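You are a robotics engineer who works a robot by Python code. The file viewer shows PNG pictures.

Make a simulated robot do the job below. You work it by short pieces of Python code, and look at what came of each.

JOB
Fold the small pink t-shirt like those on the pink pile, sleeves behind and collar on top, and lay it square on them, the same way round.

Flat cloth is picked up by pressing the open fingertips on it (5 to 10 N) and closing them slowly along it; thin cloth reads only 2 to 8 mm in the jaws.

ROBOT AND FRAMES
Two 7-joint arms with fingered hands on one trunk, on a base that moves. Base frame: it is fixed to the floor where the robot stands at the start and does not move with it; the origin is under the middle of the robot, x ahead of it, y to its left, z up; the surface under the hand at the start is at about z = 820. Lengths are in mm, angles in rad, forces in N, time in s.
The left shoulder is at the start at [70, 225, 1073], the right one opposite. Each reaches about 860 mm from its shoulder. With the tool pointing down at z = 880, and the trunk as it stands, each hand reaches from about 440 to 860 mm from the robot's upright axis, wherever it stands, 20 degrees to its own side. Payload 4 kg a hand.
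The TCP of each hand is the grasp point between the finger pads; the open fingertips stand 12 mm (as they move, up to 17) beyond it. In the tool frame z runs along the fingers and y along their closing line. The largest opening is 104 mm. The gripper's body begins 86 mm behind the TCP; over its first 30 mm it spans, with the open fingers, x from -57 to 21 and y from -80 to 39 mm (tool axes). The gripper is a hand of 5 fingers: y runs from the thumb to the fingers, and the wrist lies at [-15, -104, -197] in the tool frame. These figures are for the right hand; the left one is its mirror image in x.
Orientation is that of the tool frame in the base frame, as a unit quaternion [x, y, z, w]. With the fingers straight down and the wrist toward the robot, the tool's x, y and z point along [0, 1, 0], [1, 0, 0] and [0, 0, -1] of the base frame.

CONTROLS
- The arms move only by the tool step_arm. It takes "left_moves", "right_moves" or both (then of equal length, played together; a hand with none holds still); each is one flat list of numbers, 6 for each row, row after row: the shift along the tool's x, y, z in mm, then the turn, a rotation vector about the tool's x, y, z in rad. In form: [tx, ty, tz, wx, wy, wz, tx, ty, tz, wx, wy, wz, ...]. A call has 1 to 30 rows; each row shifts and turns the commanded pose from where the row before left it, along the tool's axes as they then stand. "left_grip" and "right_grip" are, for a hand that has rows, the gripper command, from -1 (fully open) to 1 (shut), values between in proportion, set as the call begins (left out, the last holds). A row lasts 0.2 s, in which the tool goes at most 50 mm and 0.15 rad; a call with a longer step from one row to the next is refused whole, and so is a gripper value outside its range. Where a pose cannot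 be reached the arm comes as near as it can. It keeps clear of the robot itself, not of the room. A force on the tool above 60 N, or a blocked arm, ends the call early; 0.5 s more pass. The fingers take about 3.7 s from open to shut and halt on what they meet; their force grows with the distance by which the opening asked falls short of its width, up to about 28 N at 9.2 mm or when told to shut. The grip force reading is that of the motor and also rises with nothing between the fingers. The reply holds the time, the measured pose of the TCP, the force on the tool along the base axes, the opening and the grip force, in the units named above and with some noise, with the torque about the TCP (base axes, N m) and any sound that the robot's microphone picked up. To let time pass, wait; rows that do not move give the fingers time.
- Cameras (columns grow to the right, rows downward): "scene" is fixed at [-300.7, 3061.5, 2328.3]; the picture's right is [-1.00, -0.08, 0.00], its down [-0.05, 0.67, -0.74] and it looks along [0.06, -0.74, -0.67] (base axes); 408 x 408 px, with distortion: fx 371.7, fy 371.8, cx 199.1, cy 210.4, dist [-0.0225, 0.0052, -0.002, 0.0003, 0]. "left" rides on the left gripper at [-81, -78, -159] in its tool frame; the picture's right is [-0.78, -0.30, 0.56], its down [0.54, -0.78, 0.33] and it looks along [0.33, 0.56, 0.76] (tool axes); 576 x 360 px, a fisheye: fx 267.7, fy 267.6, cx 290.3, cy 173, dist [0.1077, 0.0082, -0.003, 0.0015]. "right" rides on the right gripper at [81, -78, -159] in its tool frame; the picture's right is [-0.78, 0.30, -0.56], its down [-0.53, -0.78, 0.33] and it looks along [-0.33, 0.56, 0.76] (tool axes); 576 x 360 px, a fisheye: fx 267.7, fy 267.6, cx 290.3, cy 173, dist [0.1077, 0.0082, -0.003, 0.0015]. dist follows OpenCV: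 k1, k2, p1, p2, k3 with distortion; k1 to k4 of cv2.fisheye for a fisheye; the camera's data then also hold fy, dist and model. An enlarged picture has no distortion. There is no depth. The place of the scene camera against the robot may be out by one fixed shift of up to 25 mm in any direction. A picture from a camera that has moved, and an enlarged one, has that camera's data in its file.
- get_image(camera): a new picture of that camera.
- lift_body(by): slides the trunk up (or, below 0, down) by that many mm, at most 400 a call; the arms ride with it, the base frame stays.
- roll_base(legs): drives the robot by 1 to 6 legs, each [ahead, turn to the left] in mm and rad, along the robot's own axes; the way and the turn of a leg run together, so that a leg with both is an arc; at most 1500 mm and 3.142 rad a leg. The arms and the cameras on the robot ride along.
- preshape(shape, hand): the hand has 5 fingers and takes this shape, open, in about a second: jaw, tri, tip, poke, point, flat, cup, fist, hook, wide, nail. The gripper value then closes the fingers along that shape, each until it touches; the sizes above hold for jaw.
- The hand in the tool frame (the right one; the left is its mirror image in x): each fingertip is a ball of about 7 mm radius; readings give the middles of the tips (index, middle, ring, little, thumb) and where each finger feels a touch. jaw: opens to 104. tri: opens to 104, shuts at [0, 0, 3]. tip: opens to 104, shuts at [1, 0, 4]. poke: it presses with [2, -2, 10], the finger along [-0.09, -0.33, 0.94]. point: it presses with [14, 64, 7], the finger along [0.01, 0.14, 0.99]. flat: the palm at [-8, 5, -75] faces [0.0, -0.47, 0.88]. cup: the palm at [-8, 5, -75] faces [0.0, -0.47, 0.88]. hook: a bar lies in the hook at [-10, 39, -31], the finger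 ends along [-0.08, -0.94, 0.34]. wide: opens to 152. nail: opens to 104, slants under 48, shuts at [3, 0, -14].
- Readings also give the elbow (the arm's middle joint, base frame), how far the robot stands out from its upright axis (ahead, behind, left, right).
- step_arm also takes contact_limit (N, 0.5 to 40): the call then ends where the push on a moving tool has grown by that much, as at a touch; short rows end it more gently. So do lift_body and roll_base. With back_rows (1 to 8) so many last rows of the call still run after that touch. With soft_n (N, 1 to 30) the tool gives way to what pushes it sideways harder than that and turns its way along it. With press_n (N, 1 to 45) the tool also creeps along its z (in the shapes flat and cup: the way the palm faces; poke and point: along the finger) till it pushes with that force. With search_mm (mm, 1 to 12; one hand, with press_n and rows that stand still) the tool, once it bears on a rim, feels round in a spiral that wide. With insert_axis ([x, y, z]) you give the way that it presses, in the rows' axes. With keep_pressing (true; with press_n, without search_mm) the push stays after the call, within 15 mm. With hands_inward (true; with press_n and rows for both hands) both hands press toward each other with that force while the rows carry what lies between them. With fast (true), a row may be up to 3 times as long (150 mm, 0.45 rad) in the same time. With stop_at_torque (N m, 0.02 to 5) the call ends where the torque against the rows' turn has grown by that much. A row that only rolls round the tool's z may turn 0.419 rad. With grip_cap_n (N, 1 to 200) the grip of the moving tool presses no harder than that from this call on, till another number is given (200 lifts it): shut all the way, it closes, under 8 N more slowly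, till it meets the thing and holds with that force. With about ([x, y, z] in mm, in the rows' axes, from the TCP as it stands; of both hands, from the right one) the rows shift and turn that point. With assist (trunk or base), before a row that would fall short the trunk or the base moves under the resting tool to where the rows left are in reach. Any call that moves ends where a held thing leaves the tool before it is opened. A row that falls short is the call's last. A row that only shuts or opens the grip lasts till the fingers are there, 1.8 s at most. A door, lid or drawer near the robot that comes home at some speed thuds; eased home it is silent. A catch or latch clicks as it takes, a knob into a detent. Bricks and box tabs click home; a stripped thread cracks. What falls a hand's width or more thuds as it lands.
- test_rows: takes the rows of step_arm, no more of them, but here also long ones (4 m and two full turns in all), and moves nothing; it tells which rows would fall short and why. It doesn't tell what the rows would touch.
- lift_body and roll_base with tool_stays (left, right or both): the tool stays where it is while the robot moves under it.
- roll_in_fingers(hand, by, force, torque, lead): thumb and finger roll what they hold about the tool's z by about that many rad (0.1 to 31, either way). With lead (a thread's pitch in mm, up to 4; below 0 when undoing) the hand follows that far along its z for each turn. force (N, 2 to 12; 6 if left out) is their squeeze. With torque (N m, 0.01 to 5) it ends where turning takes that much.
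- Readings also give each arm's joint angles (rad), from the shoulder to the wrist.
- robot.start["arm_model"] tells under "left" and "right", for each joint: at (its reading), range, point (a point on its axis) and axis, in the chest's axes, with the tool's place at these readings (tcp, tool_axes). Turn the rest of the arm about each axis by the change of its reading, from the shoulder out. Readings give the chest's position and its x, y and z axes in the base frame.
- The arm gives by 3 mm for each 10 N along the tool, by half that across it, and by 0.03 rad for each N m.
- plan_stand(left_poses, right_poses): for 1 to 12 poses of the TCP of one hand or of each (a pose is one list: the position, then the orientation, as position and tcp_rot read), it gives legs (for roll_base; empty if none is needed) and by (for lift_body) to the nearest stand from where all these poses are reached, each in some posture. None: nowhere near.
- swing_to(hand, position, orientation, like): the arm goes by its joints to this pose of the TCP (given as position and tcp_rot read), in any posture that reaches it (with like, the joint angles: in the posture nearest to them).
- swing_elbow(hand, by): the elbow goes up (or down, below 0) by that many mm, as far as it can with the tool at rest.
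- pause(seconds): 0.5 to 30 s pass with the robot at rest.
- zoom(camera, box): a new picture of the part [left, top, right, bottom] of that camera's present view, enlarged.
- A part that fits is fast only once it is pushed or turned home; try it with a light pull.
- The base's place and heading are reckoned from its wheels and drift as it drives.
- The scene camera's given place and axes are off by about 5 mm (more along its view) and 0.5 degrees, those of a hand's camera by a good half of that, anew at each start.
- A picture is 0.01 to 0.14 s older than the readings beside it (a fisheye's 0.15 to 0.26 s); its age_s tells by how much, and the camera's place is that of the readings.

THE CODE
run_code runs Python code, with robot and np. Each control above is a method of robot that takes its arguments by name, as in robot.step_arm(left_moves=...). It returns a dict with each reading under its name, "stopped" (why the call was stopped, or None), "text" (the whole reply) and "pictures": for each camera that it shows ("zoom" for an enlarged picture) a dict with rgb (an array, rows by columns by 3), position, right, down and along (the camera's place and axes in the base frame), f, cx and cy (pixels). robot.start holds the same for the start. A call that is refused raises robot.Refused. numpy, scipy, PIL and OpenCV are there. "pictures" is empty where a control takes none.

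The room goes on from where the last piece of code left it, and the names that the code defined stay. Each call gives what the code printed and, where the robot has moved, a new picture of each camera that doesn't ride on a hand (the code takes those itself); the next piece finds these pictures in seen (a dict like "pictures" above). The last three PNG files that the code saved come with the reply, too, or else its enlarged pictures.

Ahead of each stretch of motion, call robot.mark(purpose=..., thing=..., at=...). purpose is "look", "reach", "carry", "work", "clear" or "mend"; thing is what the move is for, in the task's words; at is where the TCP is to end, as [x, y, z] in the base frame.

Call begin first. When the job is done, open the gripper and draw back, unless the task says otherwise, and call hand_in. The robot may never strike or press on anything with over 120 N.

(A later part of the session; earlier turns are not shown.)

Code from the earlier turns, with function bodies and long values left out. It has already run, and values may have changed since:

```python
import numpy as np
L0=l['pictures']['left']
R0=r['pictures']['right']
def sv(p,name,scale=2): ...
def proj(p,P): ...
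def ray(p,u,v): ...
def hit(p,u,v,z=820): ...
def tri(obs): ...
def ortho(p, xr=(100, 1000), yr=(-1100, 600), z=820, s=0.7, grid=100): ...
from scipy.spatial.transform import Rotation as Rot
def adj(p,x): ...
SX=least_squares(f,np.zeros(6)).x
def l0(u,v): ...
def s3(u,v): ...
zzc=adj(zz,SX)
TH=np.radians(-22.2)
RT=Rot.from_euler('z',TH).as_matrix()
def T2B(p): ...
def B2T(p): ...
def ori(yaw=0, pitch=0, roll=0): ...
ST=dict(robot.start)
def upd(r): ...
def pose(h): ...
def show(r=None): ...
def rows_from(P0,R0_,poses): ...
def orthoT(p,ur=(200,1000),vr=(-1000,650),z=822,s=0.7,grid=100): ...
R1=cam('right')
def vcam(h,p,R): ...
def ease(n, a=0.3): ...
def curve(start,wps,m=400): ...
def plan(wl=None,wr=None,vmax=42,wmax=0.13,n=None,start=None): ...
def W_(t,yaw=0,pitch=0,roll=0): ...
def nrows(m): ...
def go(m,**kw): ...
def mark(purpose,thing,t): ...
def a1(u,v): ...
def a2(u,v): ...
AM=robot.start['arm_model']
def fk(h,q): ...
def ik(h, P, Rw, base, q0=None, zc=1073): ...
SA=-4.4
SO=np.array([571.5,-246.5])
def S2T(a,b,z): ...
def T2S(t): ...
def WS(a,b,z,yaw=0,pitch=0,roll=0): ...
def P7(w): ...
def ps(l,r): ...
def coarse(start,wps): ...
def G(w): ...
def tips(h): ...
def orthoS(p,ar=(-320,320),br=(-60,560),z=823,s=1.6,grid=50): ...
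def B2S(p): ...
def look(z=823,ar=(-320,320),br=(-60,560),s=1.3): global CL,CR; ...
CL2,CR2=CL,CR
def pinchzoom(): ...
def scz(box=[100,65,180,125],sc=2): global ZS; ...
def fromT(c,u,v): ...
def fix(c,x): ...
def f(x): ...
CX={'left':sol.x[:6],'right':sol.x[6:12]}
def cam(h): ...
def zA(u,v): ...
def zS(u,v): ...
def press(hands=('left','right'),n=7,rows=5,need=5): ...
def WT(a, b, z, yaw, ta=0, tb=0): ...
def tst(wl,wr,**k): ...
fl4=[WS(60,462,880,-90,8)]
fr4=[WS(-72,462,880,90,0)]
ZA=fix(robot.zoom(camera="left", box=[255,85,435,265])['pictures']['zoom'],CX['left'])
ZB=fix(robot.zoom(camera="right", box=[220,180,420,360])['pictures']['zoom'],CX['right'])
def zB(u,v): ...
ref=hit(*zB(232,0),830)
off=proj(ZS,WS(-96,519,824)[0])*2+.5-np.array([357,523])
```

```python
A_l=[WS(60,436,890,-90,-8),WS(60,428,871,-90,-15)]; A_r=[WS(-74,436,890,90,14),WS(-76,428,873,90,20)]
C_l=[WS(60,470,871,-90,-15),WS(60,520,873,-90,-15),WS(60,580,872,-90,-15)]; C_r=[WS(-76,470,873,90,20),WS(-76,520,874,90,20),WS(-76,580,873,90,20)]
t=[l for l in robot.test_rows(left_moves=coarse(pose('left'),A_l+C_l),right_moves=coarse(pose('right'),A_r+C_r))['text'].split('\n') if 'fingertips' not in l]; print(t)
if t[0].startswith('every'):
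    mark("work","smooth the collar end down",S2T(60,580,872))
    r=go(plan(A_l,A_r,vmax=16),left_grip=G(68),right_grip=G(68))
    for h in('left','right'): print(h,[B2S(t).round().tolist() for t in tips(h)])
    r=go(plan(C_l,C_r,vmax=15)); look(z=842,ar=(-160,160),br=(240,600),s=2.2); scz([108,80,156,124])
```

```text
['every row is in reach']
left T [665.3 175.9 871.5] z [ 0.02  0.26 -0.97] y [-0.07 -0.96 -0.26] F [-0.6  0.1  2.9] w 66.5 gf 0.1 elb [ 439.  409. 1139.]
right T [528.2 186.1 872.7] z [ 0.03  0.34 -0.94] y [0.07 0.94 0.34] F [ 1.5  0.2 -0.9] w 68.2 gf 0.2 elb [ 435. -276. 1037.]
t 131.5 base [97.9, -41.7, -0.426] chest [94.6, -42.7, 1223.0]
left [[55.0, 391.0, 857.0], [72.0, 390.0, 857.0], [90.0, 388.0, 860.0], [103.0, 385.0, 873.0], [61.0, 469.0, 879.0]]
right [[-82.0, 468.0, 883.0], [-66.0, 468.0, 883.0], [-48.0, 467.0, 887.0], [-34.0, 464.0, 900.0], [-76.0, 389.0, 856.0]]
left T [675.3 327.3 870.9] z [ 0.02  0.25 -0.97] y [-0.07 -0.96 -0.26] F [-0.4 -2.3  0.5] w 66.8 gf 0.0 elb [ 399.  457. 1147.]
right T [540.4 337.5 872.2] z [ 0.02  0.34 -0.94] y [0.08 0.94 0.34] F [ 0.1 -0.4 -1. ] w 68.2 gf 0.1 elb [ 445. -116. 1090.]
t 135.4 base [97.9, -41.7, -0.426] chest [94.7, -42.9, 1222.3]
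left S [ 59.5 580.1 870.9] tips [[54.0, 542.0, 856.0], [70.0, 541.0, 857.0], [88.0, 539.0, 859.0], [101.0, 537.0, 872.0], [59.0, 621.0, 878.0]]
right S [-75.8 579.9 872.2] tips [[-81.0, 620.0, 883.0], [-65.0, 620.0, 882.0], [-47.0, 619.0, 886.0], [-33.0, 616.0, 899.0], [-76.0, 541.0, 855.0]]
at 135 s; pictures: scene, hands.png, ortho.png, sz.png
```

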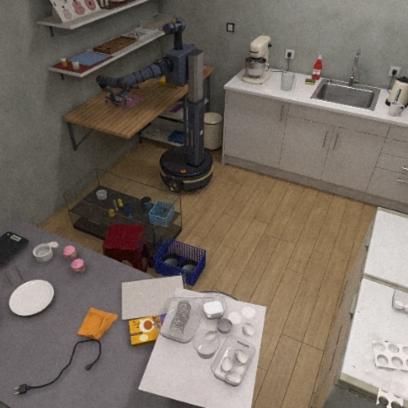

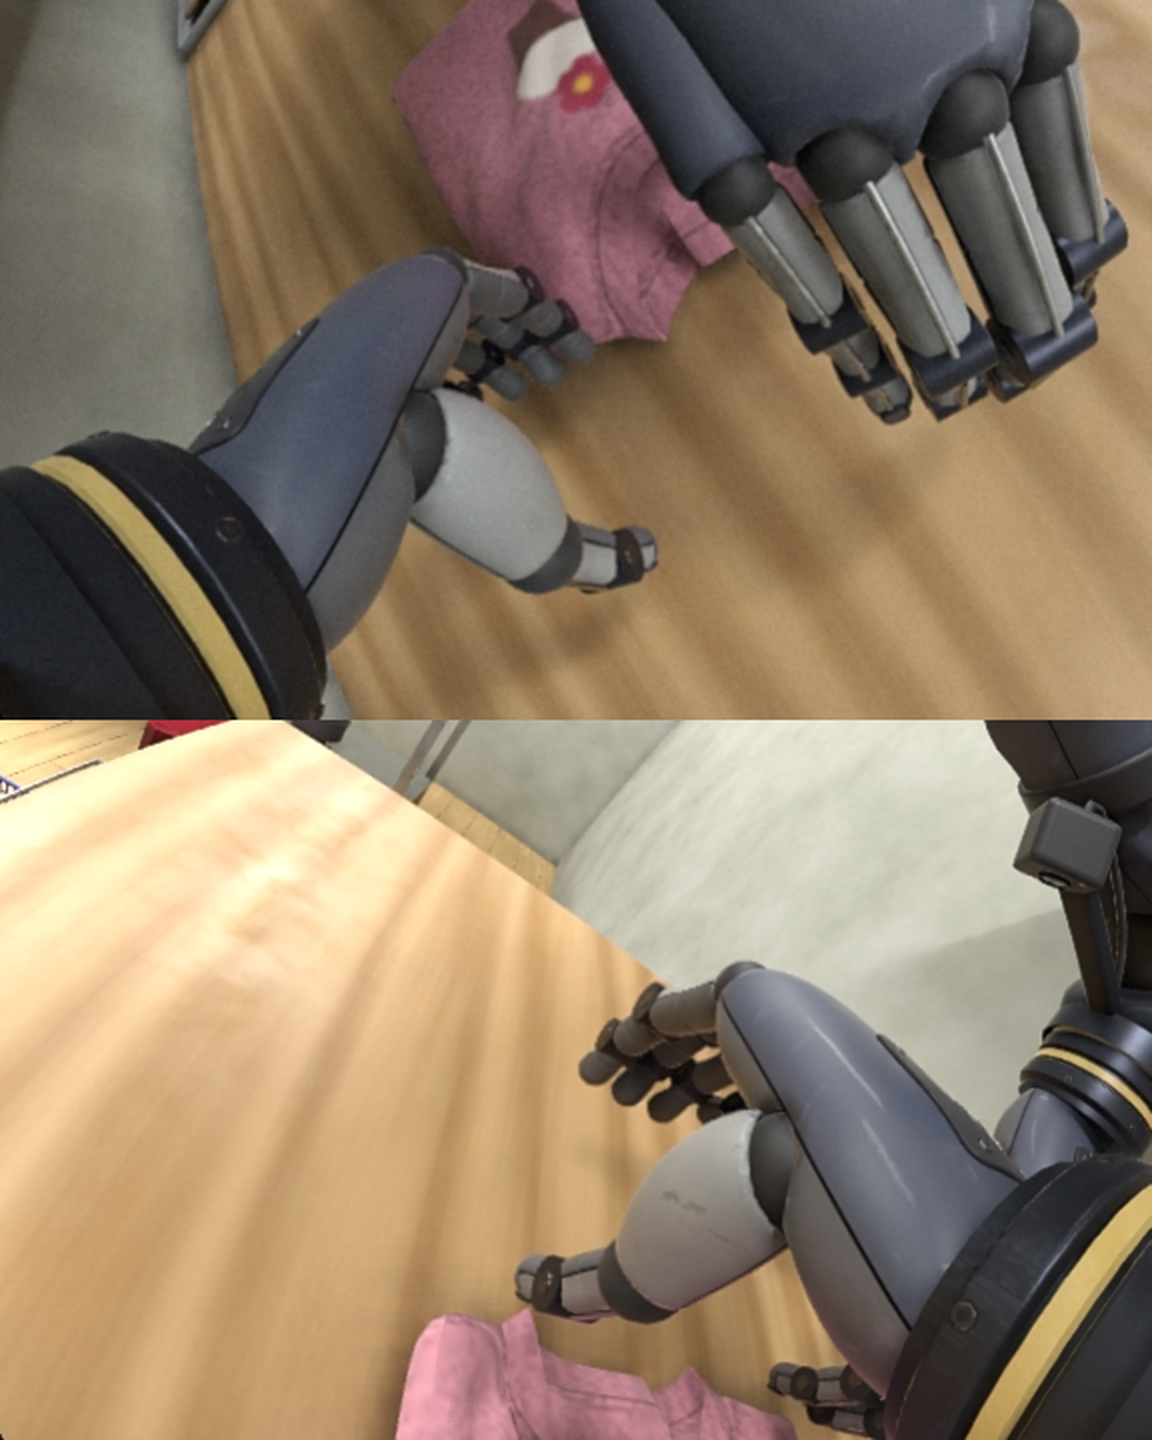

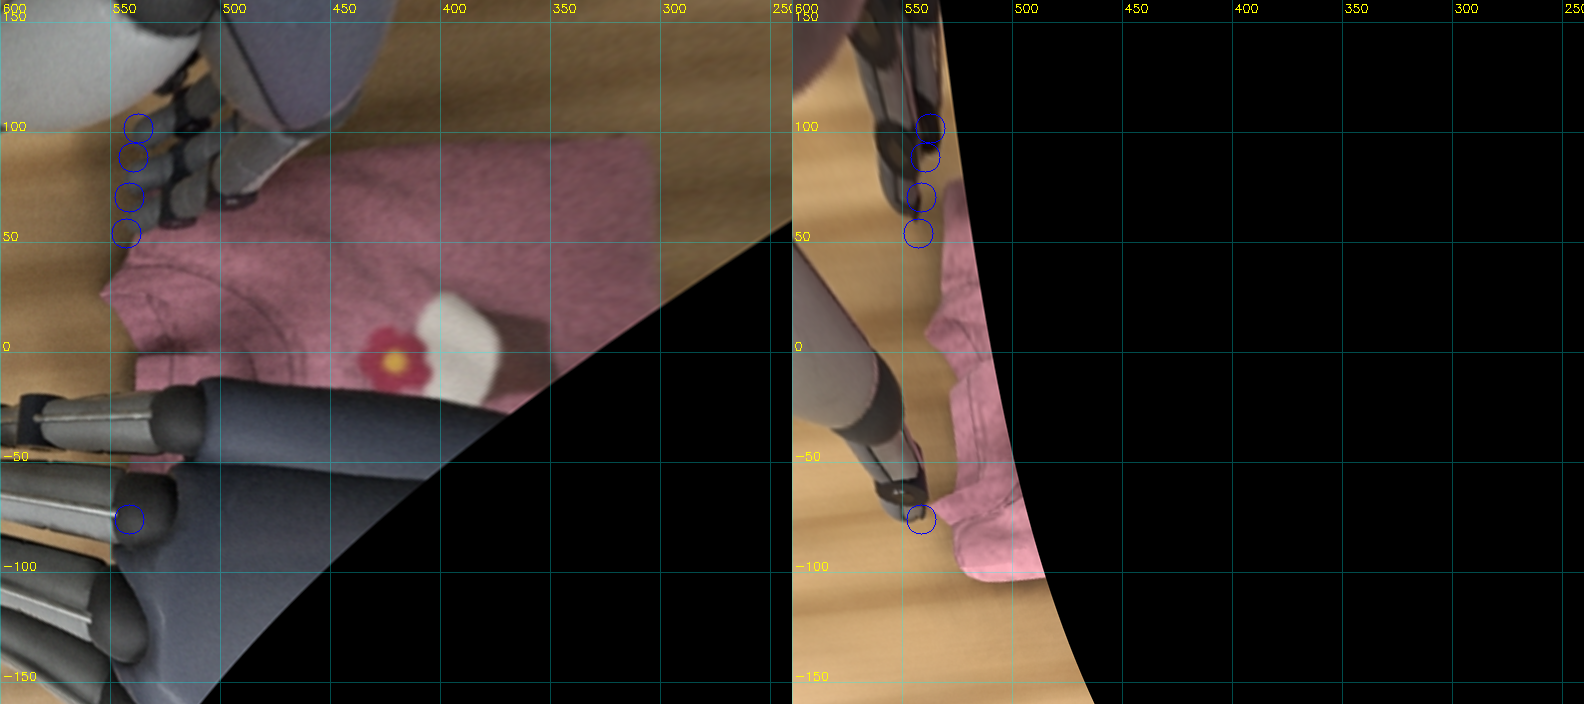

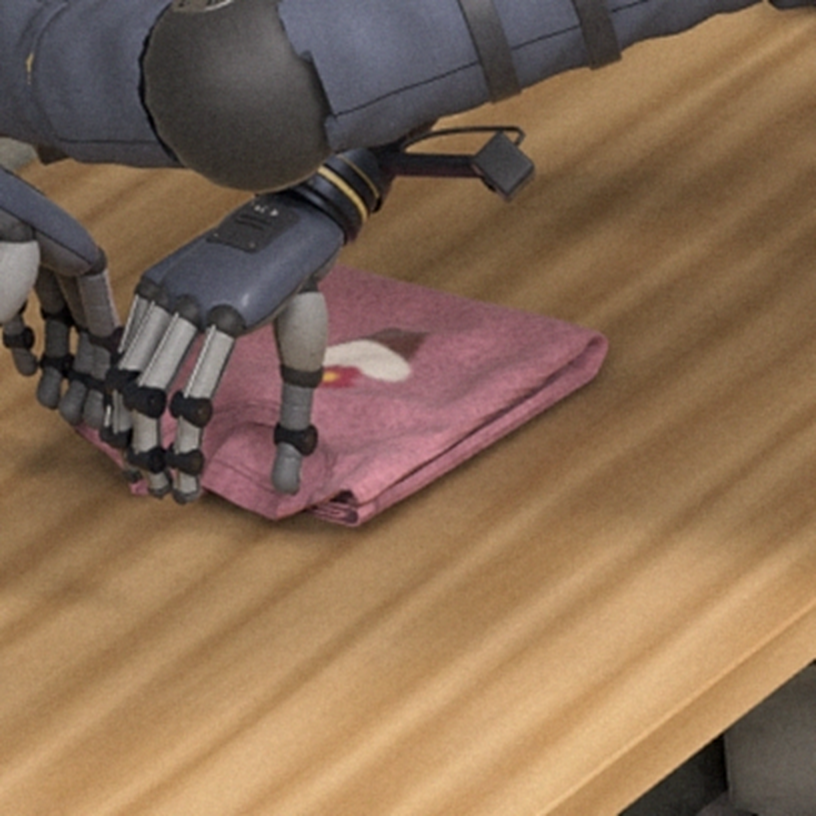

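```python
ZA=fix(robot.zoom(camera="left", box=[190,0,400,200])['pictures']['zoom'],CX['left']); sv(ZA,'za.png',2)
ZB=fix(robot.zoom(camera="right", box=[190,230,410,360])['pictures']['zoom'],CX['right']); sv(ZB,'zb.png',2)
```

```text
at 135 s; pictures: za.png, zb.png
```

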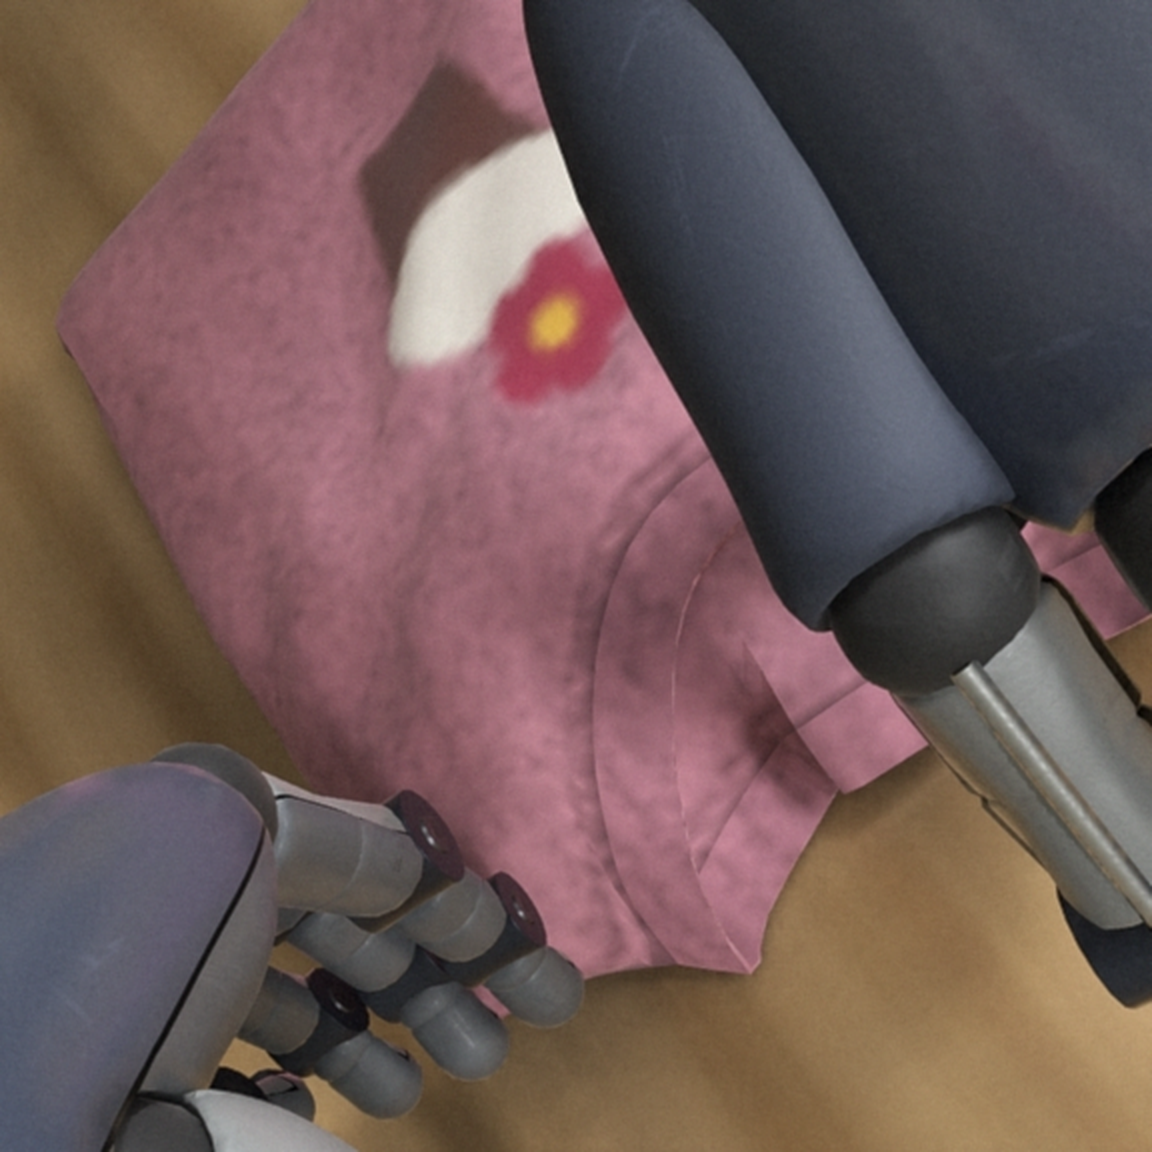

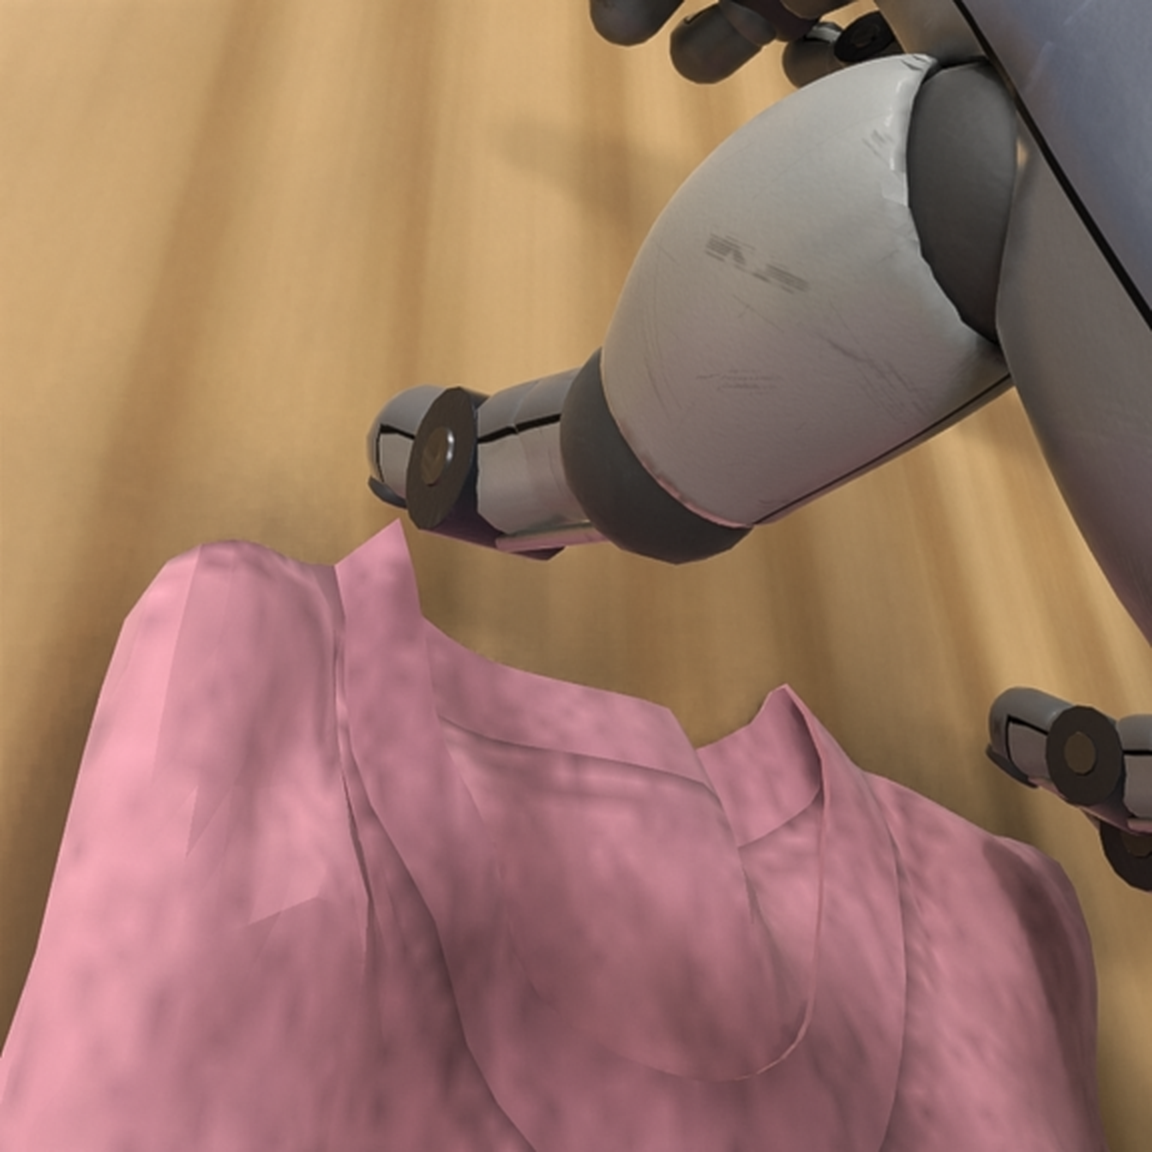

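```python
print(ST['right_joint angles'],ST['left_joint angles'])
bu,bv,_=B2T([*ST['robot x, y, heading'][:2],0]); hd=np.degrees(ST['robot x, y, heading'][2]-TH); print(bu,bv,hd)
rng=np.random.default_rng(0)
def sols(h,w,base,zc,n=25):
    lo,hi=np.array(AM[h]['range']).T; out=[]
    for i in range(n):
        q0=np.array([rng.uniform(0.5,2.5),rng.uniform(0,1.4),rng.uniform(-2.5,-0.5),1.3,rng.uniform(-2.5,2.5),rng.uniform(-1.8,-0.3),rng.uniform(-2.5,2.5)])
        q,e,pt=ik(h,*w,base,q0,zc)
        if e<1: out.append((min((q-lo).min(),(hi-q).min()),q,pt))
    out.sort(key=lambda x:-x[0]); return out
for yw,pt_,ro in((-75,-8,8),(-65,-8,0),(-45,-8,0)):
    w=WS(-66,305,840,yw,pt_,ro); print('right',yw,'z axis',(RT.T@w[1][:,2]).round(2))
    for mg,q,pt in sols('right',w,(bu,bv,hd),1222,12)[:5]: print('  ',round(mg,2),q.round(2),'elb',pt[3].round(),'wr',pt[5].round())
w=WS(62,305,840,-105,-8,-8); print('left z axis',(RT.T@w[1][:,2]).round(2))
for mg,q,pt in sols('left',w,(bu,bv,hd),1222,8)[:3]: print('  ',round(mg,2),q.round(2),'elb',pt[3].round(),'wr',pt[5].round())
```

```text
[1.127, -0.335, -1.667, 0.948, 1.599, -0.424, -0.475] [1.208, 0.901, -1.389, 1.196, 1.789, -1.307, -1.405]
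106.39869106322857 -1.6181903570488547 -2.2080020725730694
right -75 z axis [ 0.11  0.16 -0.98]
   0.15 [ 1.52 -0.25 -2.08  1.46 -1.72  1.57  0.03] elb [ 485. -142. 1195.] wr [ 473.  130. 1046.]
   0.05 [ 1.67 -0.35 -2.25  1.46 -1.52  1.38  0.03] elb [ 477. -112. 1240.] wr [ 473.  130. 1046.]
   0.05 [ 1.67 -0.35 -2.25  1.46 -1.52  1.38  0.03] elb [ 477. -112. 1240.] wr [ 473.  130. 1046.]
right -65 z axis [-0.05  0.13 -0.99]
   0.14 [ 1.23 -0.14 -1.76  1.43  1.08 -1.87  2.79] elb [ 474. -176. 1111.] wr [ 488.  128. 1050.]
   0.12 [ 1.22 -0.14 -1.74  1.43  1.06 -1.88  2.78] elb [ 473. -176. 1107.] wr [ 488.  128. 1050.]
   0.07 [ 1.67 -0.33 -2.24  1.43  1.65 -1.39  2.89] elb [ 479. -118. 1239.] wr [ 488.  128. 1050.]
   0.05 [ 1.14 -0.13 -1.65  1.43  0.95 -1.96  2.73] elb [ 464. -179. 1084.] wr [ 488.  128. 1050.]
   0.05 [ 1.14 -0.13 -1.65  1.43  0.95 -1.96  2.73] elb [ 464. -179. 1084.] wr [ 488.  128. 1050.]
right -45 z axis [-0.09  0.11 -0.99]
   0.23 [ 1.48 -0.17 -2.03  1.55  1.22 -1.57  2.64] elb [ 490. -169. 1184.] wr [ 468.  111. 1050.]
   0.23 [ 1.49 -0.17 -2.03  1.55  1.23 -1.56  2.65] elb [ 490. -168. 1186.] wr [ 468.  111. 1050.]
   0.19 [ 1.57 -0.21 -2.12  1.55  1.32 -1.47  2.67] elb [ 490. -155. 1210.] wr [ 468.  111. 1050.]
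   0.13 [ 1.65 -0.27 -2.2   1.55 -1.73  1.37 -0.45] elb [ 485. -138. 1235.] wr [ 468.  111. 1050.]
   0.05 [ 1.05 -0.06 -1.59  1.55  0.7  -1.96  2.37] elb [ 453. -200. 1057.] wr [ 468.  111. 1050.]
left z axis [-0.09  0.18 -0.98]
   0.71 [ 1.39  0.33 -1.84  1.04  2.15 -1.15 -1.31] elb [ 500.  297. 1158.] wr [ 722.  111. 1046.]
   0.65 [ 1.16  0.34 -1.38  1.04  1.74 -1.36 -1.22] elb [ 482.  300. 1100.] wr [ 722.  111. 1046.]
   0.53 [ 1.05  0.3  -1.14  1.04  1.54 -1.48 -1.22] elb [ 470.  291. 1070.] wr [ 722.  111. 1046.]
at 135 s; pictures: none, as the robot has not moved
```

```python
L0f,R0f,R1f=fix(L0,CX['left']),fix(R0,CX['right']),fix(R1,CX['right'])
def ru(c,u,v):
    o=B2T(c['position']); d=B2T(ray(c,u/2-.25,v/2-.25)); return o,d
for name,obs_ in {'bottom':[(L0f,141,311),(L0f,300,165),(L0f,536,0),(R0f,985,2),(R0f,1080,175),(R0f,1150,335),(R1f,964,2),(R1f,1065,150),(R1f,1150,322)],'top':[(L0f,127,292),(L0f,290,130),(L0f,430,8),(R0f,1100,2),(R0f,1150,85),(R1f,1000,2),(R1f,1090,130),(R1f,1150,250)]}.items():
    A=[];b=[]
    for c,u,v in obs_:
        o,d=ru(c,u,v); n=np.array([-d[2],d[0]]); n/=np.linalg.norm(n); A.append(n); b.append(n@o[[0,2]])
    x=np.linalg.lstsq(np.array(A),np.array(b),rcond=None)[0]; print(name,x.round(),(np.array(A)@x-b).round(1))
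CL2f=fix(CL2,CX['left'])
zz=adj(robot.zoom(camera="scene", box=[160,80,260,180])['pictures']['zoom'],SX); sv(zz,'sz.png',2)
print('counter foot (left cam)',B2T(hit(CL2f,950/2,114/2,0)).round(), B2T(hit(CL2f,962/2,106/2,0)).round())
o=robot.test_rows(left_moves=[0,0,-5,0,0,0]); print(o.keys())
```

```text
bottom [ 635. 1219.] [-1.4 -0.5  1.5  0.3  1.9  1.9  3.  -0.9 -5.8]
top [ 642. 1237.] [-3.7  1.5  0.2 -2.2 -2.8  8.3  1.5 -3. ]
counter foot (left cam) [-126. -460.    0.] [-159. -462.    0.]
dict_keys(['stopped', 'text', 'every row is in reach', 'left fingertips at the last pose, as now bent (base frame)', 'pictures'])
at 135 s; pictures: scene, sz.png
```

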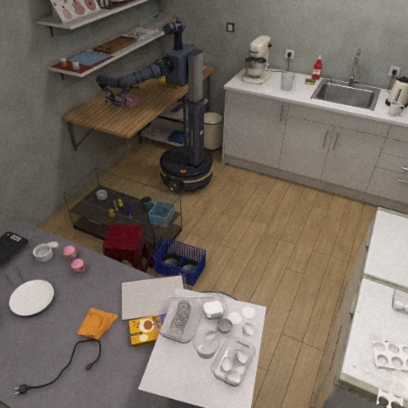

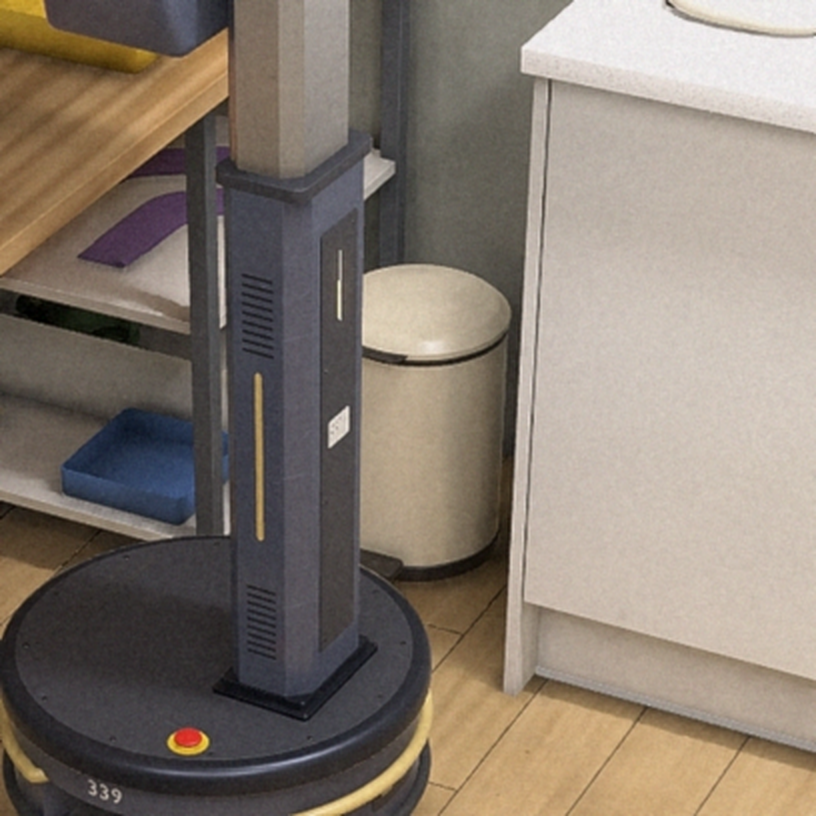

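```python
for k,(u,v,z_) in {'counter foot':(505,692,0),'counter top':(521,48,900),'bin front':(440,580,0),'bin right':(497,545,0),'pedal':(385,575,15),'wheel':(100,815,200)}.items(): print(k,B2T(hit(zz,u/2,v/2,z_)).round())
X,e=tri([(zz,505/2,692/2),(CL2f,950/2,114/2)]); print('foot tri',B2T(X).round(),e)
print('mixer', [B2T(hit(zzc,u/3,v/3,900)).round() for u,v in[(683,365),(800,395),(860,320)]])
# leg: two views of its line
print('leg',[B2T(hit(zzc,340/3,790/3,z_)).round() for z_ in(0,50,100)])
```

```text
counter foot [ -95. -419.    0.]
counter top [ -94. -386.  900.]
bin front [ 102. -627.    0.]
bin right [  69. -747.    0.]
pedal [ 166. -583.   15.]
wheel [105. 288. 200.]
foot tri [-105. -424.   18.] [np.float64(19.113724122778233), np.float64(19.116680194140386)]
mixer [array([-184., -603.,  900.]), array([-388., -577.,  900.]), array([-371., -901.,  900.])]
leg [array([ 413., -520.,    0.]), array([ 374., -451.,   50.]), array([ 334., -382.,  100.])]
at 135 s; pictures: none, as the robot has not moved
```

```python
OBS={'shelf':((635,-905,1197),(960,645,1345)),'shelf2':((635,-905,1560),(960,645,1900)),'mixer':((-400,-900,900),(-180,-555,1290)),'counter':((-2000,-950,0),(-94,-386,900)),'wall':((-2000,-1200,0),(1000,-949,2500)),'tray':((350,-500,0),(563,-288,866)),'table':((260,-950,790),(955,645,821))}
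def boxd(P,b):
    lo,hi=np.array(b[0]),np.array(b[1]); return np.linalg.norm(np.maximum(np.maximum(lo-P,P-hi),0),axis=-1)
def spheres(h,q,base,zc):
    Rc=Rot.from_euler('z',base[2],degrees=True).as_matrix(); c=np.array([base[0],base[1],zc])
    p,R,pts,_=fk(h,q); s=1 if h=='right' else -1; out=[]
    for t in np.linspace(0,1,7): out.append((pts[1]*(1-t)+pts[3]*t,58,'upper')); out.append((pts[3]*(1-t)+pts[5]*t,56-8*t,'fore'))
    for t,rr in(((-15,-70,-155),48),((-15,-25,-115),46),((-15,25,-75),45),((81,-78,-165),34)): out.append((p+R@(np.array(t)*[s,1,1]),rr,'hand'))
    return [(Rc@x+c,rr,n) for x,rr,n in out]
def clear(h,q,base,zc=1222):
    best={}
    for x,rr,n in spheres(h,q,base,zc):
        for k,b in OBS.items():
            d=boxd(x,b)-rr
            if k not in best or d<best[k][0]: best[k]=(d,n)
    return {k:(round(v[0]),v[1]) for k,v in best.items() if v[0]<70}
def curbase():
    bu,bv,_=B2T([*ST['robot x, y, heading'][:2],0]); return (bu,bv,np.degrees(ST['robot x, y, heading'][2]-TH))
PHL,PHR,ROL,HALF=15,30,6,65
def pair(C,psi,pl=-8,pr=None,half=None):
    pr=pl if pr is None else pr; half=half or HALF
    lf=np.array([-np.sin(np.radians(psi)),np.cos(np.radians(psi)),0]); C=np.array(C,float); out=[]
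    for s,ph,pp in((1,-PHL,pl),(-1,PHR,pr)):
        R=ori(psi+ph,0,0); f=T2B([np.cos(np.radians(psi)),np.sin(np.radians(psi)),0]); l=T2B(lf)
        R=Rot.from_rotvec(-l*np.radians(pp)).as_matrix()@Rot.from_rotvec(-f*s*np.radians(ROL)).as_matrix()@R
        out.append((T2B(C+s*half*lf),R))
    return out
def simulate(seq,base,q,zc=1222,sub=4,start=None):
    q=dict(q); prev=start
    for w in seq:
        for i,h in enumerate(('left','right')):
            worst={}; 
            steps=[w[i]]
            if prev is not None:
                fp,fr=curve(prev[i],[w[i]]); steps=[(fp(s),fr(s).as_matrix()) for s in np.linspace(0,1,sub+1)[1:]]
            for st in steps:
                q[h],e,pt=ik(h,*st,base,q[h],zc)
                for k,v in clear(h,q[h],base,zc).items():
                    if k not in worst or v[0]<worst[k][0]: worst[k]=v
            print(' ',h,B2T(w[i][0]).round(),q[h].round(2),'err',round(e),'elb',pt[3].round(),'wr',pt[5].round(),worst)
        prev=w
    return q
B0=curbase(); C0=S2T(-2,312,842); PS0=-94.4
g=pair(C0,PS0); print([(RT.T@x[1][:,2]).round(2) for x in g])
q={'left':np.array([1.16,.34,-1.38,1.04,1.74,-1.36,-1.22]),'right':np.array([1.35,-.15,-1.9,1.45,1.15,-1.7,2.75])}
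seq=[g,pair((590,20,930),-92,10,0),pair((575,-20,1015),-82,25,5),pair((530,-30,1080),-58,20,5),pair((510,-25,1130),-35,12,5)]
q=simulate(seq,B0,q)
for hdg in(-2,-20,-40,-60,-77): print(hdg,{h:clear(h,q[h],(B0[0],B0[1],hdg)) for h in q})
```

```text
[array([-0.09,  0.15, -0.98]), array([ 0.11,  0.13, -0.98])]
  left [658.  60. 842.] [ 1.16  0.36 -1.36  1.03  1.76 -1.37 -1.26] err 0 elb [ 479.  306. 1098.] wr [ 725.  124. 1045.] {'table': (45, 'hand')}
  right [529.  70. 842.] [ 1.34 -0.19 -1.93  1.52  1.08 -1.78  2.95] err 0 elb [ 481. -160. 1143.] wr [ 448.  132. 1041.] {'table': (46, 'hand')}
  left [655.  18. 930.] [ 1.15  0.43 -1.19  1.17  1.95 -1.34 -1.25] err 0 elb [ 473.  331. 1103.] wr [ 721.  144. 1102.] {'shelf': (44, 'fore'), 'table': (70, 'hand')}
  right [525.  22. 930.] [ 1.54 -0.11 -1.86  1.73  1.24 -1.96  2.91] err 0 elb [ 495. -186. 1205.] wr [ 443.  108. 1119.] {'table': (69, 'hand')}
  left [ 639.  -11. 1015.] [ 1.09  0.56 -1.05  1.47  2.03 -1.1  -1.06] err 0 elb [ 451.  372. 1097.] wr [ 677.  165. 1148.] {'shelf': (1, 'fore')}
  right [ 511.  -29. 1015.] [ 1.81  0.01 -1.84  2.01  1.4  -1.96  2.82] err 0 elb [ 490. -226. 1296.] wr [ 412.   57. 1196.] {}
  left [ 585.    4. 1080.] [ 1.21  0.81 -1.11  2.03  1.56 -0.85 -0.15] err 0 elb [ 421.  438. 1145.] wr [ 555.  170. 1227.] {'shelf': (-26, 'fore')}
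  right [ 475.  -64. 1080.] [ 1.97  0.24 -1.7   2.38  1.35 -1.89  2.53] err 0 elb [ 465. -301. 1348.] wr [ 350.  -26. 1261.] {}
  left [ 547.   28. 1130.] [ 1.39  0.83 -1.08  2.28  1.26 -1.16  0.63] err 0 elb [ 427.  444. 1189.] wr [ 472.  156. 1298.] {'shelf': (6, 'hand')}
  right [ 473.  -78. 1130.] [ 2.75  0.31 -2.16  2.46  1.5  -0.99  2.11] err 8 elb [ 297. -320. 1513.] wr [ 351.  -85. 1317.] {}
-2 {'left': {'shelf': (24, 'hand')}, 'right': {}}
-20 {'left': {'shelf': (30, 'upper')}, 'right': {}}
-40 {'left': {'shelf': (-50, 'upper')}, 'right': {}}
-60 {'left': {'shelf': (-50, 'upper')}, 'right': {}}
-77 {'left': {'shelf': (-41, 'upper')}, 'right': {}}
at 135 s; pictures: none, as the robot has not moved
```

```python
print(ST['text'])
sc=robot.get_image(camera='scene')['pictures']['scene']
sv(sc['rgb'],'scene.png',2)
scz([80,40,240,160],2)
CL=cam('left');CR=cam('right')
sv(np.vstack([CL['rgb'],CR['rgb']]),'hands.png',2)
for h in('left','right'):
    print(h,AM[h]['range'])
```

```text
time: 135.4
left_position: [748.9, 47.9, 870.9]
left_tcp_rot: [0.965, -0.227, 0.03, -0.125]
left_wrist_force: [-1.2, -2.0, 0.5]
left_wrist_torque: [0.13, -0.43, -0.25]
left_gripper_width: 66.8
left_finger_force: 0.0
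left_shape: jaw
left_fingertips: [[-5.7, 40.2, 4.6], [10.5, 41.1, 3.7], [28.7, 42.4, 0.8], [41.9, 41.2, -12.1], [-0.3, -41.3, 3.3]]
left_joint angles: [1.208, 0.901, -1.389, 1.196, 1.789, -1.307, -1.405]
left_elbow: [542.0, 272.0, 1147.0]
right_position: [627.9, 108.3, 872.2]
right_tcp_rot: [0.228, 0.958, 0.168, 0.037]
right_wrist_force: [-0.1, -0.4, -1.0]
right_wrist_torque: [0.13, -0.29, -0.06]
right_gripper_width: 68.2
right_finger_force: 0.1
right_shape: jaw
right_fingertips: [[5.7, 41.7, 3.9], [-10.3, 40.8, 4.2], [-28.4, 41.3, -0.1], [-42.2, 42.9, -13.0], [0.0, -42.1, 2.7]]
right_joint angles: [1.127, -0.335, -1.667, 0.948, 1.599, -0.424, -0.475]
right_elbow: [368.0, -275.0, 1090.0]
left joints allow a turn about the tool's z of: [1.745, -1.92]
right joints allow a turn about the tool's z of: [0.0, 0.0]
trunk travel left (down, up): [-717.0, 223.0]
robot x, y, heading: [97.9, -41.7, -0.426]
stands out: [620.0, 270.0, 540.0, 310.0]
chest position: [94.7, -42.9, 1222.3]
chest axes: [[0.9105, -0.4135, -0.0003], [0.4135, 0.9105, -0.0002], [0.0003, 0.0001, 1.0]]
left [[-1.15192, 2.96706], [-0.40143, 2.56563], [-2.56563, 2.56563], [0.03491, 2.51327], [-2.86234, 2.86234], [-2.00713, 2.00713], [-3.00197, 3.00197]]
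right [[-1.15192, 2.96706], [-0.40143, 2.56563], [-2.56563, 2.56563], [0.03491, 2.51327], [-2.86234, 2.86234], [-2.00713, 2.00713], [-3.00197, 3.00197]]
at 135 s; pictures: scene.png, sz.png, hands.png
```

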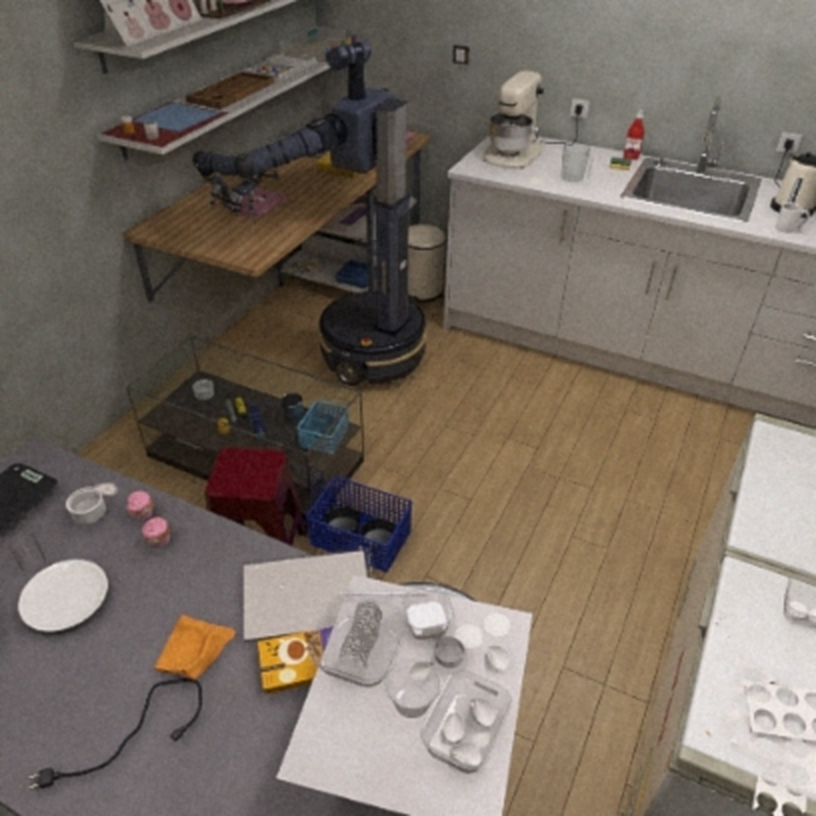

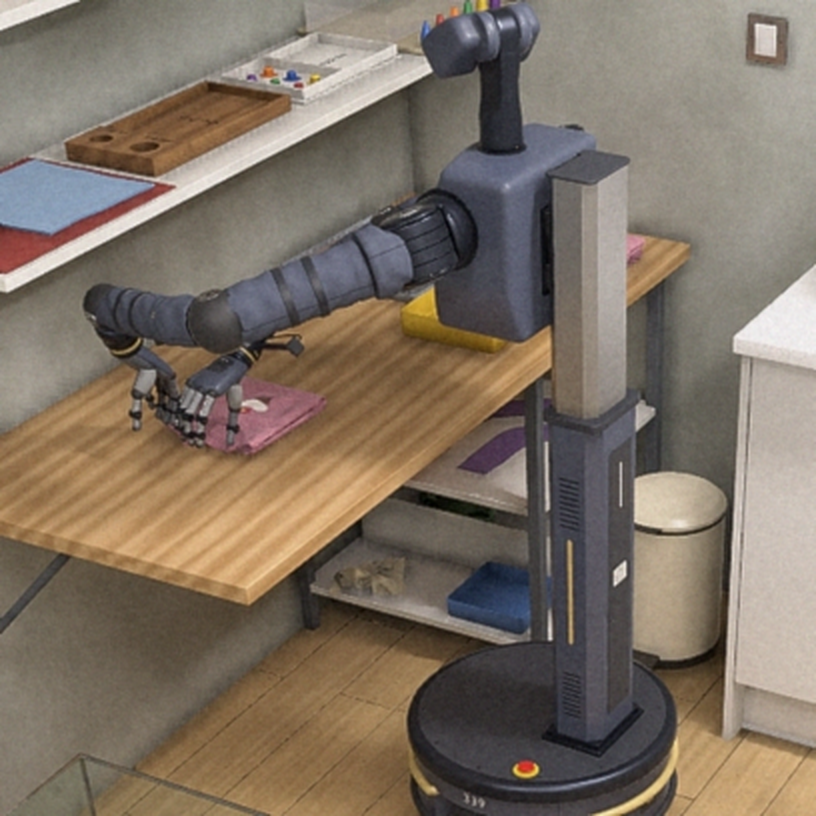

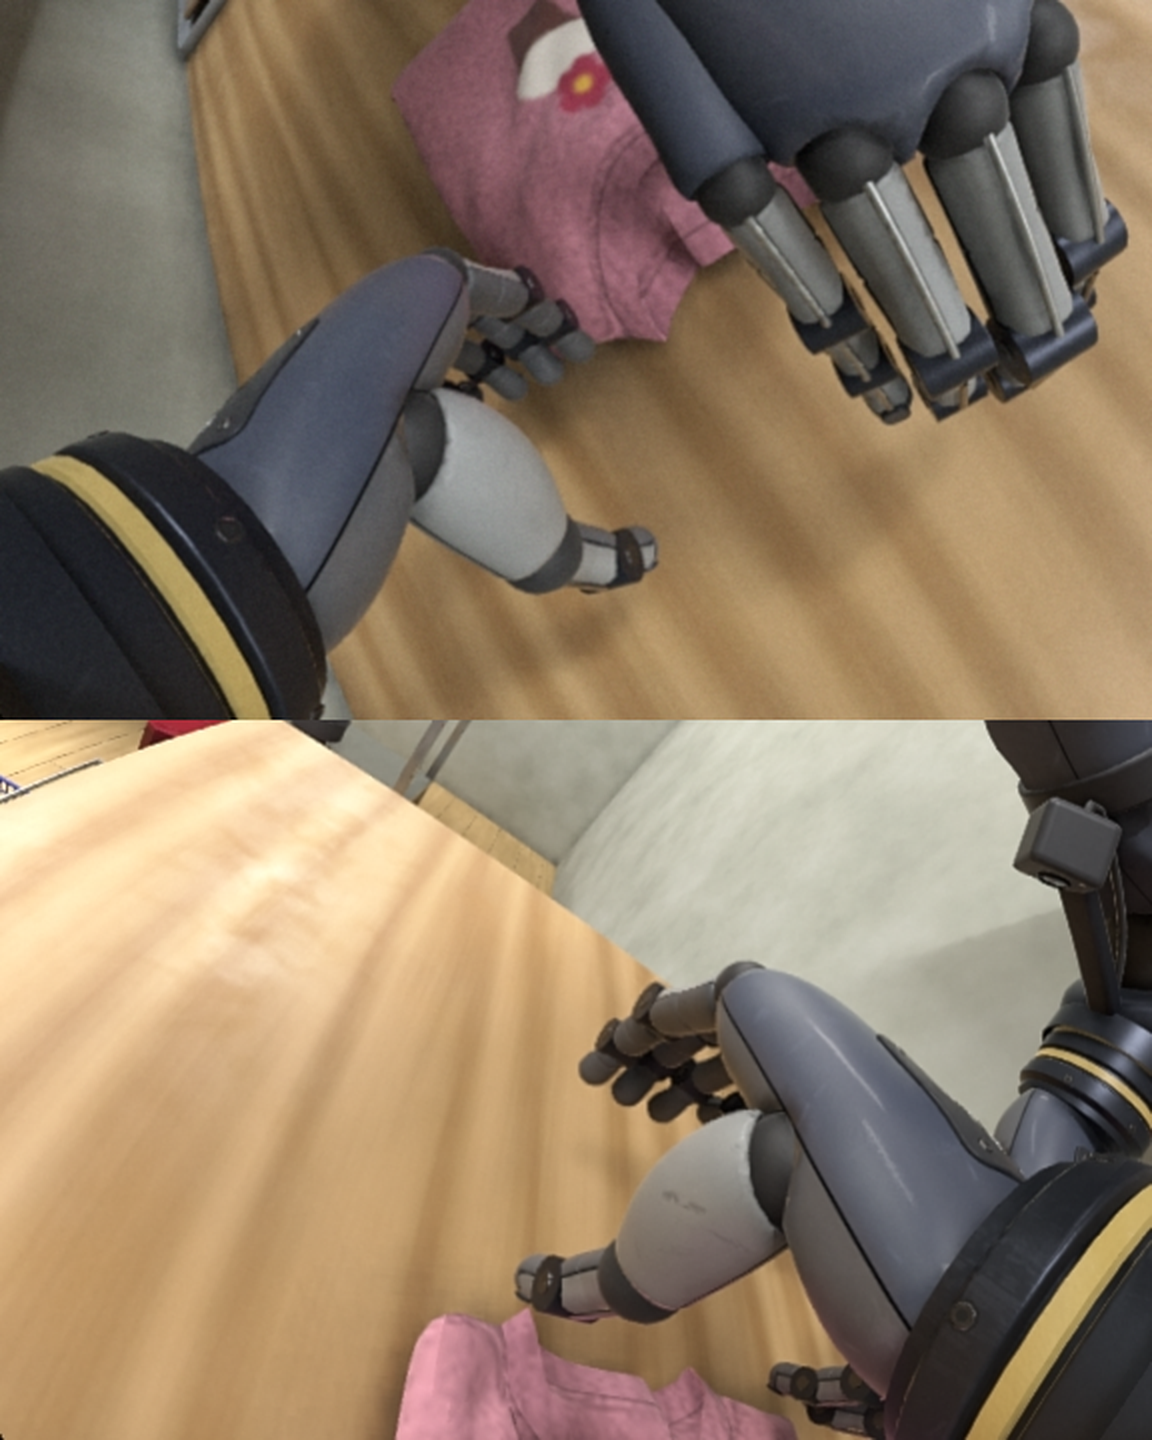

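```python
print(SO,SA, curbase())
B0=curbase()
PHL,PHR,ROL,HALF=12,22,9,66
C0=S2T(-2,312,836)
P0=pair(C0,SA-90,-10)
for h,w in zip(('left','right'),P0):
    print(h,B2T(w[0]).round(),B2S(w[0]).round(), 'cam',B2S(w[0]+w[1]@np.array([81*(1 if h=='right' else -1),-78,-159])).round())
    lo,hi=np.array(AM[h]['range']).T
    res=[]
    for i in range(60):
        q0=rng.uniform(lo,hi); q0[3]=1.3; q0[0]=rng.uniform(0.3,2); q0[1]=rng.uniform(0,1.2)
        q,e,pt=ik(h,*w,B0,q0,1222)
        if e<1: res.append((min((q-lo).min(),(hi-q).min()),q,pt))
    res.sort(key=lambda x:(np.sign(x[1][5]),x[2][3][2]))
    for m,q,pt in res[::2]: print('  m%.2f'%m,q.round(2),'elb',pt[3].round(),'wr',pt[5].round())
p,R,pts,axs=fk('right',ST['right_joint angles']); print(np.linalg.norm(pts[3]-pts[1]),np.linalg.norm(pts[5]-pts[3]), pts.round(), axs.round(2), R.T@axs[6])
```

```text
[ 571.5 -246.5] -4.4 (np.float64(106.39869106322857), np.float64(-1.6181903570488547), np.float64(-2.2080020725730694))
left [659.  60. 836.] [ 64. 312. 836.] cam [  27.  375. 1017.]
  m0.05 [ 0.78 -0.16  0.    0.97  0.4  -1.96 -1.51] elb [ 425.  160. 1003.] wr [ 731.  119. 1039.]
  m0.05 [ 0.78 -0.16  0.    0.97  0.4  -1.96 -1.51] elb [ 425.  160. 1003.] wr [ 731.  119. 1039.]
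  m0.38 [ 0.94  0.22 -0.84  0.97  1.3  -1.63 -1.21] elb [ 458.  267. 1041.] wr [ 731.  119. 1039.]
  m0.54 [ 1.08  0.3  -1.19  0.97  1.6  -1.46 -1.19] elb [ 474.  289. 1077.] wr [ 731.  119. 1039.]
  m0.72 [ 1.26  0.33 -1.58  0.97  1.94 -1.29 -1.23] elb [ 491.  297. 1123.] wr [ 731.  119. 1039.]
  m0.73 [ 1.32  0.33 -1.73  0.97  2.07 -1.23 -1.26] elb [ 496.  296. 1140.] wr [ 731.  119. 1039.]
  m0.25 [ 1.54  0.23 -2.25  0.97  2.61 -1.05 -1.45] elb [ 511.  268. 1200.] wr [ 731.  119. 1039.]
  m0.05 [ 0.77 -0.16 -0.    0.97 -2.74  1.96  1.64] elb [ 425.  160. 1003.] wr [ 731.  119. 1039.]
  m0.38 [ 0.94  0.22 -0.84  0.97 -1.85  1.63  1.93] elb [ 457.  266. 1041.] wr [ 731.  119. 1039.]
  m0.47 [ 1.02  0.27 -1.04  0.97 -1.67  1.53  1.95] elb [ 467.  282. 1061.] wr [ 731.  119. 1039.]
  m0.73 [ 1.28  0.33 -1.65  0.97 -1.14  1.26  1.9 ] elb [ 493.  297. 1131.] wr [ 731.  119. 1039.]
  m0.73 [ 1.31  0.33 -1.7   0.97 -1.1   1.24  1.89] elb [ 495.  296. 1137.] wr [ 731.  119. 1039.]
  m0.51 [ 1.46  0.28 -2.06  0.97 -0.75  1.1   1.78] elb [ 507.  283. 1179.] wr [ 731.  119. 1039.]
  m0.37 [ 1.52  0.25 -2.2   0.97 -0.6   1.06  1.72] elb [ 510.  273. 1194.] wr [ 731.  119. 1039.]
  m0.05 [ 1.63  0.14 -2.52  0.97 -0.22  1.    1.55] elb [ 515.  243. 1225.] wr [ 731.  119. 1039.]
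right [528.  70. 836.] [-68. 312. 836.] cam [ -48.  385. 1016.]
  m0.05 [ 1.12 -0.14 -1.73  1.5  -2.31  1.96 -0.17] elb [ 460. -174. 1078.] wr [ 449.  133. 1035.]
  m0.05 [ 1.12 -0.14 -1.73  1.5  -2.31  1.96 -0.17] elb [ 460. -174. 1078.] wr [ 449.  133. 1035.]
  m0.20 [ 1.35 -0.2  -1.96  1.5  -2.02  1.75 -0.03] elb [ 480. -156. 1144.] wr [ 449.  133. 1035.]
  m0.13 [ 1.49 -0.27 -2.1   1.5  -1.84  1.6   0.03] elb [ 483. -136. 1187.] wr [ 449.  133. 1035.]
  m0.11 [ 1.53 -0.3  -2.14  1.5  -1.8   1.55  0.04] elb [ 482. -129. 1199.] wr [ 449.  133. 1035.]
  m0.05 [ 1.62 -0.35 -2.22  1.5  -1.69  1.45  0.06] elb [ 477. -112. 1224.] wr [ 449.  133. 1035.]
330.60000822287435 310.61912185374393 [[  70. -155.    0.]
 [  70. -225.    0.]
 [ 154. -192.  -40.]
 [ 345.  -97. -133.]
 [ 385.   -8. -159.]
 [ 432.  193. -200.]
 [ 434.  239. -230.]] [[ 0.   -1.    0.  ]
 [-0.43 -0.   -0.9 ]
 [ 0.85  0.33 -0.41]
 [ 0.4   0.09  0.91]
 [ 0.22  0.96 -0.19]
 [ 0.88 -0.28 -0.39]
 [ 0.03  0.84 -0.55]] [0.00005568 0.60182317 0.79863003]
at 135 s; pictures: none, as the robot has not moved
```

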